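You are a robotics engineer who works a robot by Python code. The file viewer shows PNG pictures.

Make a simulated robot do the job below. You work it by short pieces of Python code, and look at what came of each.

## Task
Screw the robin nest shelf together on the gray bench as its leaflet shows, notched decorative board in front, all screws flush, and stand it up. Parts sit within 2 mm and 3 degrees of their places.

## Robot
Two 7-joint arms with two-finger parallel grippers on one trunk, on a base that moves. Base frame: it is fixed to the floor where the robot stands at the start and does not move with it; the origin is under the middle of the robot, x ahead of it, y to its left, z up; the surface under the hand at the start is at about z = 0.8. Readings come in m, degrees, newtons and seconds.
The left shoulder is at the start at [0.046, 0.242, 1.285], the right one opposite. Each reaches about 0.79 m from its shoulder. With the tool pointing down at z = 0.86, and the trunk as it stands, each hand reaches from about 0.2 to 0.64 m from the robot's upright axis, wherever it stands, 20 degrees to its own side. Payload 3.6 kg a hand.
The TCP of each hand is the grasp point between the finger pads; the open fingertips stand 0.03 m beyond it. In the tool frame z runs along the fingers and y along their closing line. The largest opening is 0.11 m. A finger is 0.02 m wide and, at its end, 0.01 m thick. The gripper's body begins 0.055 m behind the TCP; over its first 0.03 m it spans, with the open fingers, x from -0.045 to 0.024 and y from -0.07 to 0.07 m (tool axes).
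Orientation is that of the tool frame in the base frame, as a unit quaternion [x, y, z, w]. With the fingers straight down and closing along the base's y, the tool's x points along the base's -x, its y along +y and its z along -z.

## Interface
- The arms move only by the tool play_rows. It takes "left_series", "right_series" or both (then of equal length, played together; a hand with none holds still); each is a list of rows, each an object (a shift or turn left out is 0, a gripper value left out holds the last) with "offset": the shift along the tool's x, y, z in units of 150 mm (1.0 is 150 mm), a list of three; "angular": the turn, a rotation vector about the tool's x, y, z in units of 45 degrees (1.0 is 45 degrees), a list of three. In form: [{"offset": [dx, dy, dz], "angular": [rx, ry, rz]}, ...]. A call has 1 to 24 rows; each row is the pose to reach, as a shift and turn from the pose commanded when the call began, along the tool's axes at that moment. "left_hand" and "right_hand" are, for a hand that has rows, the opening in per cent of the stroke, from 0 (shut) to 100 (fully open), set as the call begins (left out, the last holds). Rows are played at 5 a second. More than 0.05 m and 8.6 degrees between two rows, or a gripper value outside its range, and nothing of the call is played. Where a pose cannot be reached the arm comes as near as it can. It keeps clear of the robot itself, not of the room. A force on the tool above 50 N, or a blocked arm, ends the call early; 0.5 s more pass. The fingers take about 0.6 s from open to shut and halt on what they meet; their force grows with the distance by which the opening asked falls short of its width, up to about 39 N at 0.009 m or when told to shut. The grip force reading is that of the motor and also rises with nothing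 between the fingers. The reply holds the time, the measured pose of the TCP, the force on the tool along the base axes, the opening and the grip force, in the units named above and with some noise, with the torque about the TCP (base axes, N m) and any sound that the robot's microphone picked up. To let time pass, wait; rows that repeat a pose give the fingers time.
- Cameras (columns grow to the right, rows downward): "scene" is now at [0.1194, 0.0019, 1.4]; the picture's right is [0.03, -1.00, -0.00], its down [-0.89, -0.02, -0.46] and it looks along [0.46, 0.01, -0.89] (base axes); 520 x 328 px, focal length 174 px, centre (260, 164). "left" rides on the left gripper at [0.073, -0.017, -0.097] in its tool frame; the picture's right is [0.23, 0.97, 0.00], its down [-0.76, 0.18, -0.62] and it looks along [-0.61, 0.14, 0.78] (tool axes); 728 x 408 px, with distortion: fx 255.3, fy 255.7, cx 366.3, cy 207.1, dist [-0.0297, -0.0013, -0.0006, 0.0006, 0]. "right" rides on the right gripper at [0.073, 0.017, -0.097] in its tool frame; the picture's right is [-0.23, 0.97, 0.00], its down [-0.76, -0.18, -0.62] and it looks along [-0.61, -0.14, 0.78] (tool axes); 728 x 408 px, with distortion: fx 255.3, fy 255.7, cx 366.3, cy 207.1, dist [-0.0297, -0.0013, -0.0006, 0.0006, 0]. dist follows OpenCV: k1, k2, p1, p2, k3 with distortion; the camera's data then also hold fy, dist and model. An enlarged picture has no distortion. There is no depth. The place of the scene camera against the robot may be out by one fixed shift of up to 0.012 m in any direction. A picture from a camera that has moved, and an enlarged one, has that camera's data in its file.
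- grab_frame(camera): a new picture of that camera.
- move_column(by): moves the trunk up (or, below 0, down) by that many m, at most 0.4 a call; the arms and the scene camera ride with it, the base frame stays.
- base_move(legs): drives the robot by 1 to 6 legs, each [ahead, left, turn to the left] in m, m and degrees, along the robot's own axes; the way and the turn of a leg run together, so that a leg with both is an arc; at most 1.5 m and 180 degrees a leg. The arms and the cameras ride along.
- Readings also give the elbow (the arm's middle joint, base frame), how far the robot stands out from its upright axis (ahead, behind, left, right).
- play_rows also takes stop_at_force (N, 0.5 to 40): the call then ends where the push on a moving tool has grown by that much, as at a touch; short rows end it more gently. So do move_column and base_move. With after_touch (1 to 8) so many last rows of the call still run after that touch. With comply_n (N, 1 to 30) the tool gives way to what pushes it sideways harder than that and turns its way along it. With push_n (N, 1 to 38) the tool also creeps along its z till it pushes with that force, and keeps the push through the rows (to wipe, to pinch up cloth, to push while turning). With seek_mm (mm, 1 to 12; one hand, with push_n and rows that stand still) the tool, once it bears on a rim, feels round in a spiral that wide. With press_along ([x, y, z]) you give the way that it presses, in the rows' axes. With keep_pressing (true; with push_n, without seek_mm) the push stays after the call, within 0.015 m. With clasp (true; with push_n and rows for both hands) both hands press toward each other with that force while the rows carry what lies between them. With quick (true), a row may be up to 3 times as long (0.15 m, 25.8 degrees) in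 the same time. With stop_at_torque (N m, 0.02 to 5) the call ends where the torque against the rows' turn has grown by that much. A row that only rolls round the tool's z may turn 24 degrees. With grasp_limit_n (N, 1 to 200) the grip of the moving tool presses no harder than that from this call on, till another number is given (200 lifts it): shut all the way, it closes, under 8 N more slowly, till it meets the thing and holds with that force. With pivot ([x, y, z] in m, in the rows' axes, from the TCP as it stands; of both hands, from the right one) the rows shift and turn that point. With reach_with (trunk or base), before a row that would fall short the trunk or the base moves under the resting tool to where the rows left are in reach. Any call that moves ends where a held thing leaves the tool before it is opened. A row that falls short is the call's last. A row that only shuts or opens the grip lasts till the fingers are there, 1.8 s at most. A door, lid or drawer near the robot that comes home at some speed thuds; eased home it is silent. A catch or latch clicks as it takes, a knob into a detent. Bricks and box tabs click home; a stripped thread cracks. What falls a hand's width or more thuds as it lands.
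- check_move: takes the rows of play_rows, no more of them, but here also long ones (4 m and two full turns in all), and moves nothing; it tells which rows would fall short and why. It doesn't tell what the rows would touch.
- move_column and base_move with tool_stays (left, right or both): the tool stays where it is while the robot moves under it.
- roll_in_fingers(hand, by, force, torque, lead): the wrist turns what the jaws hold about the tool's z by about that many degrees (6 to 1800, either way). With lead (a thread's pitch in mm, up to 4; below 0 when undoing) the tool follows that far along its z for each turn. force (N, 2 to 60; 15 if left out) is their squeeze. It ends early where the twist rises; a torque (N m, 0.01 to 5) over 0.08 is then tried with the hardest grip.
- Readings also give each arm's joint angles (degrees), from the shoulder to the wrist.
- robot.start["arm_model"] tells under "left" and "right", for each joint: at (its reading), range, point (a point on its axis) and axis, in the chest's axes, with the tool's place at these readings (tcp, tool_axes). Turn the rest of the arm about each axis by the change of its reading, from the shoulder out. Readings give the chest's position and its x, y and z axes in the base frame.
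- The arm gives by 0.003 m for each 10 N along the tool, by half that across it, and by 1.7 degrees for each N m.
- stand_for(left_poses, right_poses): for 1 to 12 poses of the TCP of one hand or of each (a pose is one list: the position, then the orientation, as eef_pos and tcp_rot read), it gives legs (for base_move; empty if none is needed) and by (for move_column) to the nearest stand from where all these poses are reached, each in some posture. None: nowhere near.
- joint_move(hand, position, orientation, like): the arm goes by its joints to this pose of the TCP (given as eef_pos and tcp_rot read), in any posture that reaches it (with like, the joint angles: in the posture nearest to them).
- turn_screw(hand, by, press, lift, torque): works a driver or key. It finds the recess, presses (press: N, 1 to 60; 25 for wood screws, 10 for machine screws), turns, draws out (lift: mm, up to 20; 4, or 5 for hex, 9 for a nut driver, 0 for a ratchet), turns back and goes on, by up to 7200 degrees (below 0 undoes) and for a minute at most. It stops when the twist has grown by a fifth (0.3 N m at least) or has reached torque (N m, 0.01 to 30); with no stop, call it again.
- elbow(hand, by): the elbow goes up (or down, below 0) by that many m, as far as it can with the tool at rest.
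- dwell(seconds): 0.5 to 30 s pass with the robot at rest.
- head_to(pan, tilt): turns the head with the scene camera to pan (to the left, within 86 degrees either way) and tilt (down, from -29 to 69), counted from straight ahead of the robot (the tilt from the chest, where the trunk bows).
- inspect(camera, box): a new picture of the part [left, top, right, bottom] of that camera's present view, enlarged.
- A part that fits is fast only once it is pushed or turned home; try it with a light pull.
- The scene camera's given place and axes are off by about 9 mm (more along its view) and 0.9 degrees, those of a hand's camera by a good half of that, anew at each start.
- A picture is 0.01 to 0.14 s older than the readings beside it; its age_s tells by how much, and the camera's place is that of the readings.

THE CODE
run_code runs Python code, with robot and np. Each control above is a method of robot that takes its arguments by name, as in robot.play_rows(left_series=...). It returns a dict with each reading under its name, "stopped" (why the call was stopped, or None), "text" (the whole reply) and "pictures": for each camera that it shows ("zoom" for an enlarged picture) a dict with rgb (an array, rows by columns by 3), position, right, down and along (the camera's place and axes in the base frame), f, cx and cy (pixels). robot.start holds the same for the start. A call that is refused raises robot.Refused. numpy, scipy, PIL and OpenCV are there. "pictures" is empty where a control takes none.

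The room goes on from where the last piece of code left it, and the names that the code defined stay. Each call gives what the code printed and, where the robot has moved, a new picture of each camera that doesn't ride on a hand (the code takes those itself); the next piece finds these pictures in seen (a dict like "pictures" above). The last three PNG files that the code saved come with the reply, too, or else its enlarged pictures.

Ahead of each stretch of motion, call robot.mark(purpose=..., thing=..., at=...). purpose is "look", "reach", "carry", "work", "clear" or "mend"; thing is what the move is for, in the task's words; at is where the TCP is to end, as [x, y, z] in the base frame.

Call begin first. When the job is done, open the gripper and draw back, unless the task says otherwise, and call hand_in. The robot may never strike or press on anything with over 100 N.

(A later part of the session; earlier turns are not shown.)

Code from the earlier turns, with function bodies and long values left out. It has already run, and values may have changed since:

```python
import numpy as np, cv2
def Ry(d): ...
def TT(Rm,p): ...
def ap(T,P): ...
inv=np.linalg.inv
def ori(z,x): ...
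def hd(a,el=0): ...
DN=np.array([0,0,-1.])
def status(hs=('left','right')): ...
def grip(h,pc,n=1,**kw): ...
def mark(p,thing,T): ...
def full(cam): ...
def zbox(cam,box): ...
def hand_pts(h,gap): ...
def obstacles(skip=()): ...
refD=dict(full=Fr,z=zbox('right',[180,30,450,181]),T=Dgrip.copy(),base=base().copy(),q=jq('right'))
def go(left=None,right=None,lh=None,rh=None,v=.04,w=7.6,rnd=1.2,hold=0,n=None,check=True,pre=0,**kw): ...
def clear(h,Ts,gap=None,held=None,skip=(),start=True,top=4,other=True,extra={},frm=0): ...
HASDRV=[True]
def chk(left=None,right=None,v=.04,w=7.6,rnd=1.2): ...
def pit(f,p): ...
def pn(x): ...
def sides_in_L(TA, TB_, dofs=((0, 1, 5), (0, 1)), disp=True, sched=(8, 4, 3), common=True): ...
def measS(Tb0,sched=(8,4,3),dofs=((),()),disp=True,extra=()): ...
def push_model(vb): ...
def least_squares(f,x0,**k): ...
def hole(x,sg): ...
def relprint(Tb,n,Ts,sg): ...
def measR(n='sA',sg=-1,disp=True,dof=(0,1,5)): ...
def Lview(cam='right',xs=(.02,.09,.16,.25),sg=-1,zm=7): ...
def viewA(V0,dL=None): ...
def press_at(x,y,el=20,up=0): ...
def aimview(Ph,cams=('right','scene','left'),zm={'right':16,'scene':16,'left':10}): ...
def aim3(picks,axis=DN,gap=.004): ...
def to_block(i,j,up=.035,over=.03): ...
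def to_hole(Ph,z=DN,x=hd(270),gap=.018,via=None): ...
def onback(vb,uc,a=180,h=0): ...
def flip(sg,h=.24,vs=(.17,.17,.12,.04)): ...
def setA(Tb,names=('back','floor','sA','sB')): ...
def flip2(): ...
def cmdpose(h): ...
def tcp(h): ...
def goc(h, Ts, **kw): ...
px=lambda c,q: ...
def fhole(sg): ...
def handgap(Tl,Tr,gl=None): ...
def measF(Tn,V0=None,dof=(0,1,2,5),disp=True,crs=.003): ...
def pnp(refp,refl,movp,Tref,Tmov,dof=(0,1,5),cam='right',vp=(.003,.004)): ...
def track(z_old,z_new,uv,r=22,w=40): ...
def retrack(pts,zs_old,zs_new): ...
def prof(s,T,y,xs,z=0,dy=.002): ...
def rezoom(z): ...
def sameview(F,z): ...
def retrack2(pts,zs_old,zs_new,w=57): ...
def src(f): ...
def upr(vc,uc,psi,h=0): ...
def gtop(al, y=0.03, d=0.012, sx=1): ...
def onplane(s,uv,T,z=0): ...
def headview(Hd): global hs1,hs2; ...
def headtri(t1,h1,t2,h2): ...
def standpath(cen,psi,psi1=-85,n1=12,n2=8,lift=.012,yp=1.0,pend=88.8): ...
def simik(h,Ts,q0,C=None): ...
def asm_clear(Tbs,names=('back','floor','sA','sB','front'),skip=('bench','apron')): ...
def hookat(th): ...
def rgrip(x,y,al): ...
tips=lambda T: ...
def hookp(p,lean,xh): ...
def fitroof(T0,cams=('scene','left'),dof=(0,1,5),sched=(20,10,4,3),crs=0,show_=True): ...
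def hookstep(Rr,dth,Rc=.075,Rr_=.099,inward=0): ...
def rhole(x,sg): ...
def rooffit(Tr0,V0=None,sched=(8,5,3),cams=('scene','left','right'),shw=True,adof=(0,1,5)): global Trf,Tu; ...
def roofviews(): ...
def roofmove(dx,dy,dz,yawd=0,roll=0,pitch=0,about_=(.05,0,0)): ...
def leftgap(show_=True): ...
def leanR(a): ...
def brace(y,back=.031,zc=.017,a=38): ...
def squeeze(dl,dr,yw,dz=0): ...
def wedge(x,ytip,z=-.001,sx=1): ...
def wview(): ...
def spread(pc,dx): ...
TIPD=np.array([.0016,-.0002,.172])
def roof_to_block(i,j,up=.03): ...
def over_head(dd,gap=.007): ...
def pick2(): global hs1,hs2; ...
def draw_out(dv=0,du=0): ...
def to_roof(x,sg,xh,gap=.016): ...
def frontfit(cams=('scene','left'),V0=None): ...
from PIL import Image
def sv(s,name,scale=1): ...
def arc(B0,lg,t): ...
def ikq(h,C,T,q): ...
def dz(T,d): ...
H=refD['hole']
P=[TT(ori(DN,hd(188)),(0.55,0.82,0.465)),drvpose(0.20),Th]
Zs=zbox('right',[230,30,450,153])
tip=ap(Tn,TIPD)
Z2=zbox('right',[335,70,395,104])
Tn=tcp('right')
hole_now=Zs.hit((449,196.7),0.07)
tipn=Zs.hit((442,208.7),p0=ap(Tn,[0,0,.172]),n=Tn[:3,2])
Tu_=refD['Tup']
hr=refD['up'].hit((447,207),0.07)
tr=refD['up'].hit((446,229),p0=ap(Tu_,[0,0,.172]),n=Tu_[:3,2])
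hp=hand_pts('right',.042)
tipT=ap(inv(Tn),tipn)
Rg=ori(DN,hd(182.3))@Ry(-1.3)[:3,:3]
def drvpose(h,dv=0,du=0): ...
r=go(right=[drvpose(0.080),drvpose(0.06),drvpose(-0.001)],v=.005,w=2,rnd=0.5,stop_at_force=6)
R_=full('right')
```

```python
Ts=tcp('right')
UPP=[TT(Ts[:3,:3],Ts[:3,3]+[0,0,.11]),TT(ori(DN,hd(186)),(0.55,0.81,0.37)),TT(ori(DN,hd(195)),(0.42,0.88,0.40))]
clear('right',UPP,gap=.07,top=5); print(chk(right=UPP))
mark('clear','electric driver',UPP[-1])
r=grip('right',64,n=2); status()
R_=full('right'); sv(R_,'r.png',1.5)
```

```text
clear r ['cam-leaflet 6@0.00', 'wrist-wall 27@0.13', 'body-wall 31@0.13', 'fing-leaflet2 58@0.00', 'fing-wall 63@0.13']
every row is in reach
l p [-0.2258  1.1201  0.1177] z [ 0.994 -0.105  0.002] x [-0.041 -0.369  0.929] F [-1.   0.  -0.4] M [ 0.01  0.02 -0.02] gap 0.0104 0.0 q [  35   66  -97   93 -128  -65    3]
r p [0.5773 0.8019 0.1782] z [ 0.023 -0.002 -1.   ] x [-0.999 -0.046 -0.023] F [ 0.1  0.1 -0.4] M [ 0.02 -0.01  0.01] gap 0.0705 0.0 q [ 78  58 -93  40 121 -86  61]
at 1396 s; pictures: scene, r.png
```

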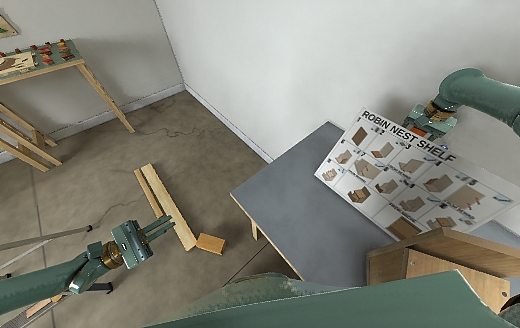

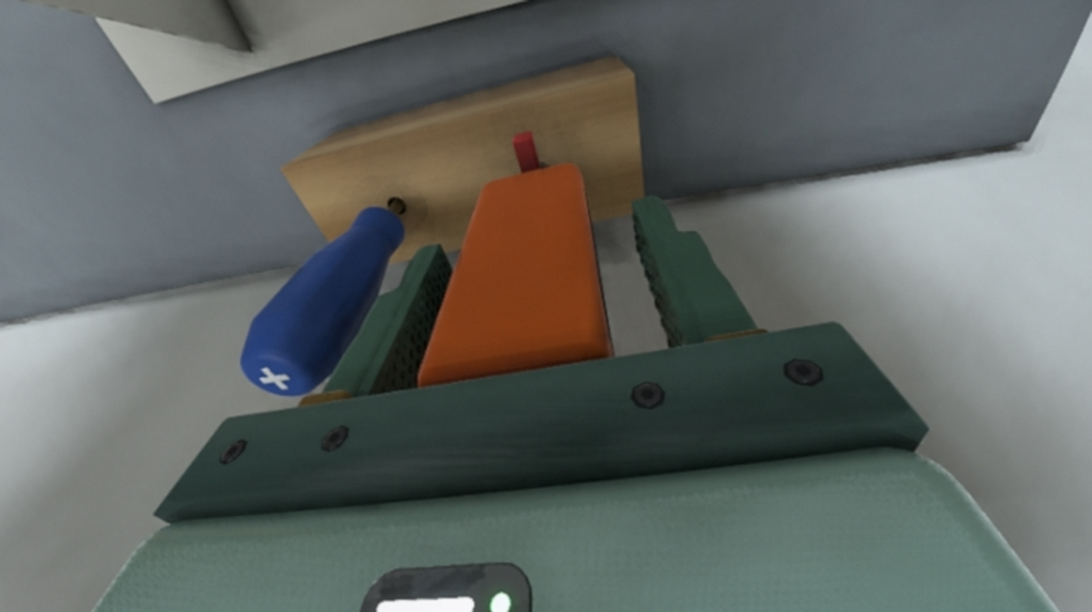

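```python
HASDRV[0]=False
Ts=tcp('right')
U1=TT(Ts[:3,:3],Ts[:3,3]+[0,0,.12])
U2=[TT(ori(DN,hd(186)),(0.55,0.81,0.375)),TT(ori(DN,hd(195)),(0.40,0.88,0.41))]
print(chk(right=[U1]+U2)); clear('right',[U1]+U2,gap=.11,top=4,frm=.3)
mark('clear','electric driver',U2[-1])
r=go(right=[U1],v=.025)
print(r['stopped'])
Rm=full('right')
if not r['stopped']:
    r=go(right=U2,left=[tcp('left')],rh=100,lh=100,v=.035)
    print(r['stopped'])
status()
R_=full('right'); sv(Rm,'rm.png',1.5); sv(R_,'r.png',1.5)
```

```text
every row is in reach
clear r ['wrist-wall 31@0.31', 'body-wall 34@0.31', 'fing-wall 66@0.31', 'fing-leaflet 89@0.34']
None
None
l p [-0.2255  1.1201  0.1178] z [ 0.994 -0.105  0.002] x [-0.04  -0.368  0.929] F [-0.2  0.2 -0.5] M [-0.    0.01 -0.02] gap 0.1102 0.0 q [  35   66  -97   94 -128  -65    3]
r p [0.4002 0.8802 0.4083] z [-0.001  0.002 -1.   ] x [-0.966 -0.257  0.001] F [ 0.7 -0.1  0.1] M [-0.03 -0.01 -0.02] gap 0.1096 0.1 q [ 112   67  -96   93  142 -125  112]
at 1400 s; pictures: scene, rm.png, r.png
```

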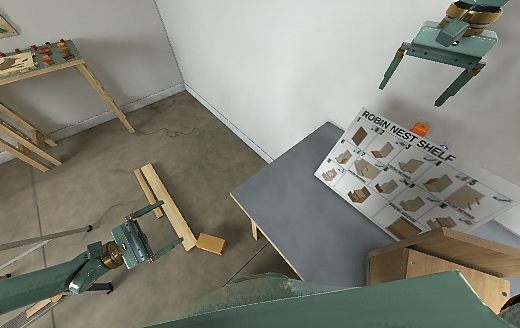

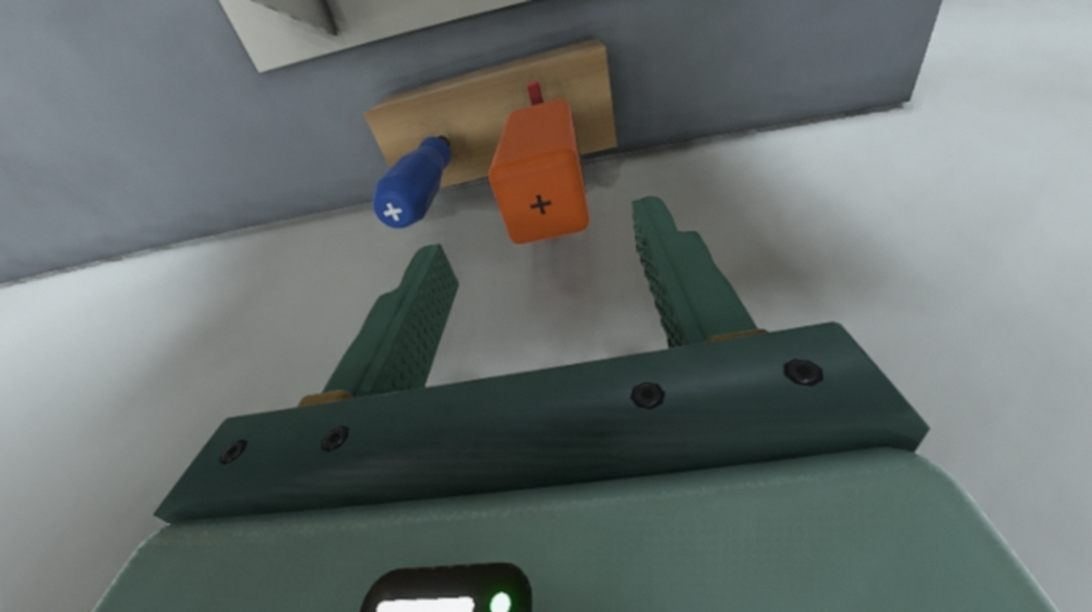

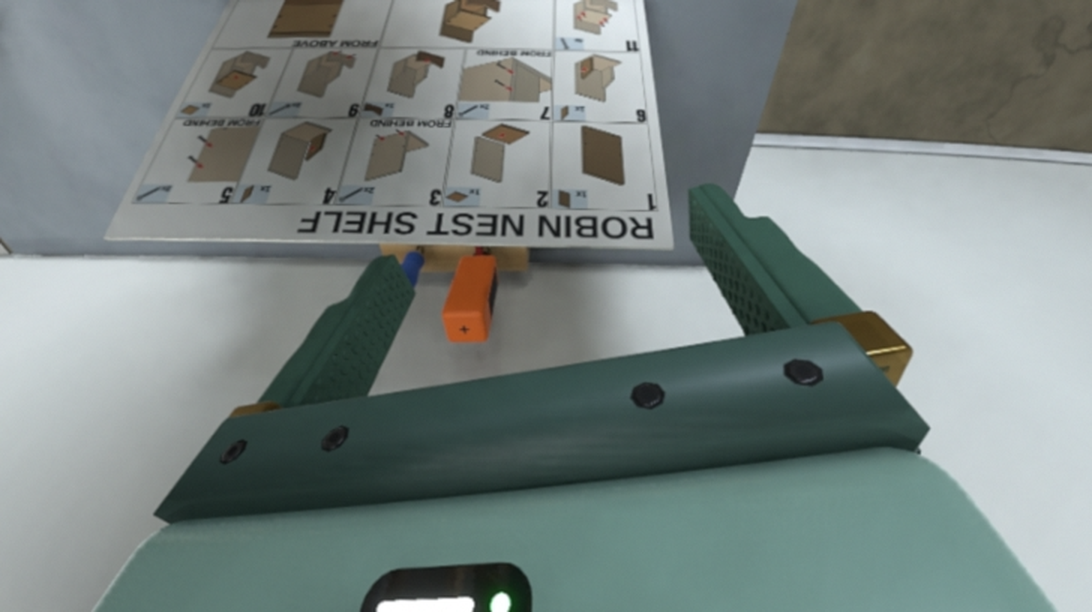

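```python
Z=zbox('scene',[340,200,520,313])
from PIL import ImageDraw
im=Image.fromarray(Z.rgb).resize((Z.rgb.shape[1]*2,Z.rgb.shape[0]*2),Image.LANCZOS); im0=im.copy(); d=ImageDraw.Draw(im)
ob=obstacles()
import itertools
for k in ['back','roof']:
    T,lo,hi=ob[k]; lo=np.array(lo);hi=np.array(hi)
    for c in itertools.product([0,1],repeat=3):
        p=ap(T,np.where(c,hi,lo)); uv=Z.proj(np.array([p]))[0]*2
        d.ellipse([uv[0]-4,uv[1]-4,uv[0]+4,uv[1]+4],outline=(255,0,0) if k=='back' else (0,0,255))
im.save('fin.png')
```

```text
at 1400 s; pictures: fin.png
```

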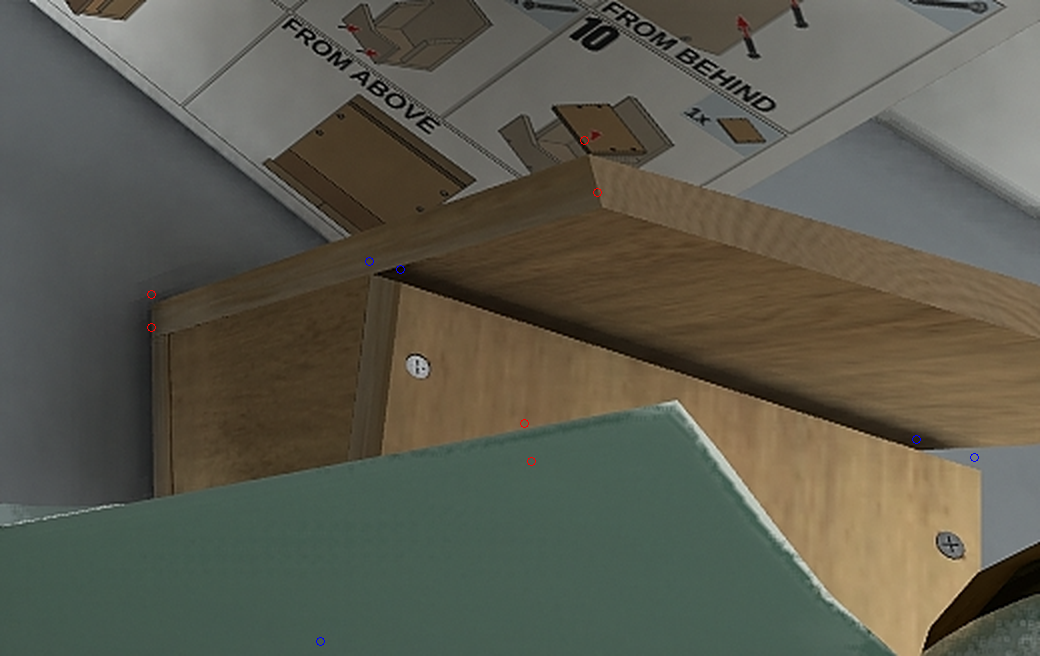

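Request:
hand_in()

```text
Handed in.
```

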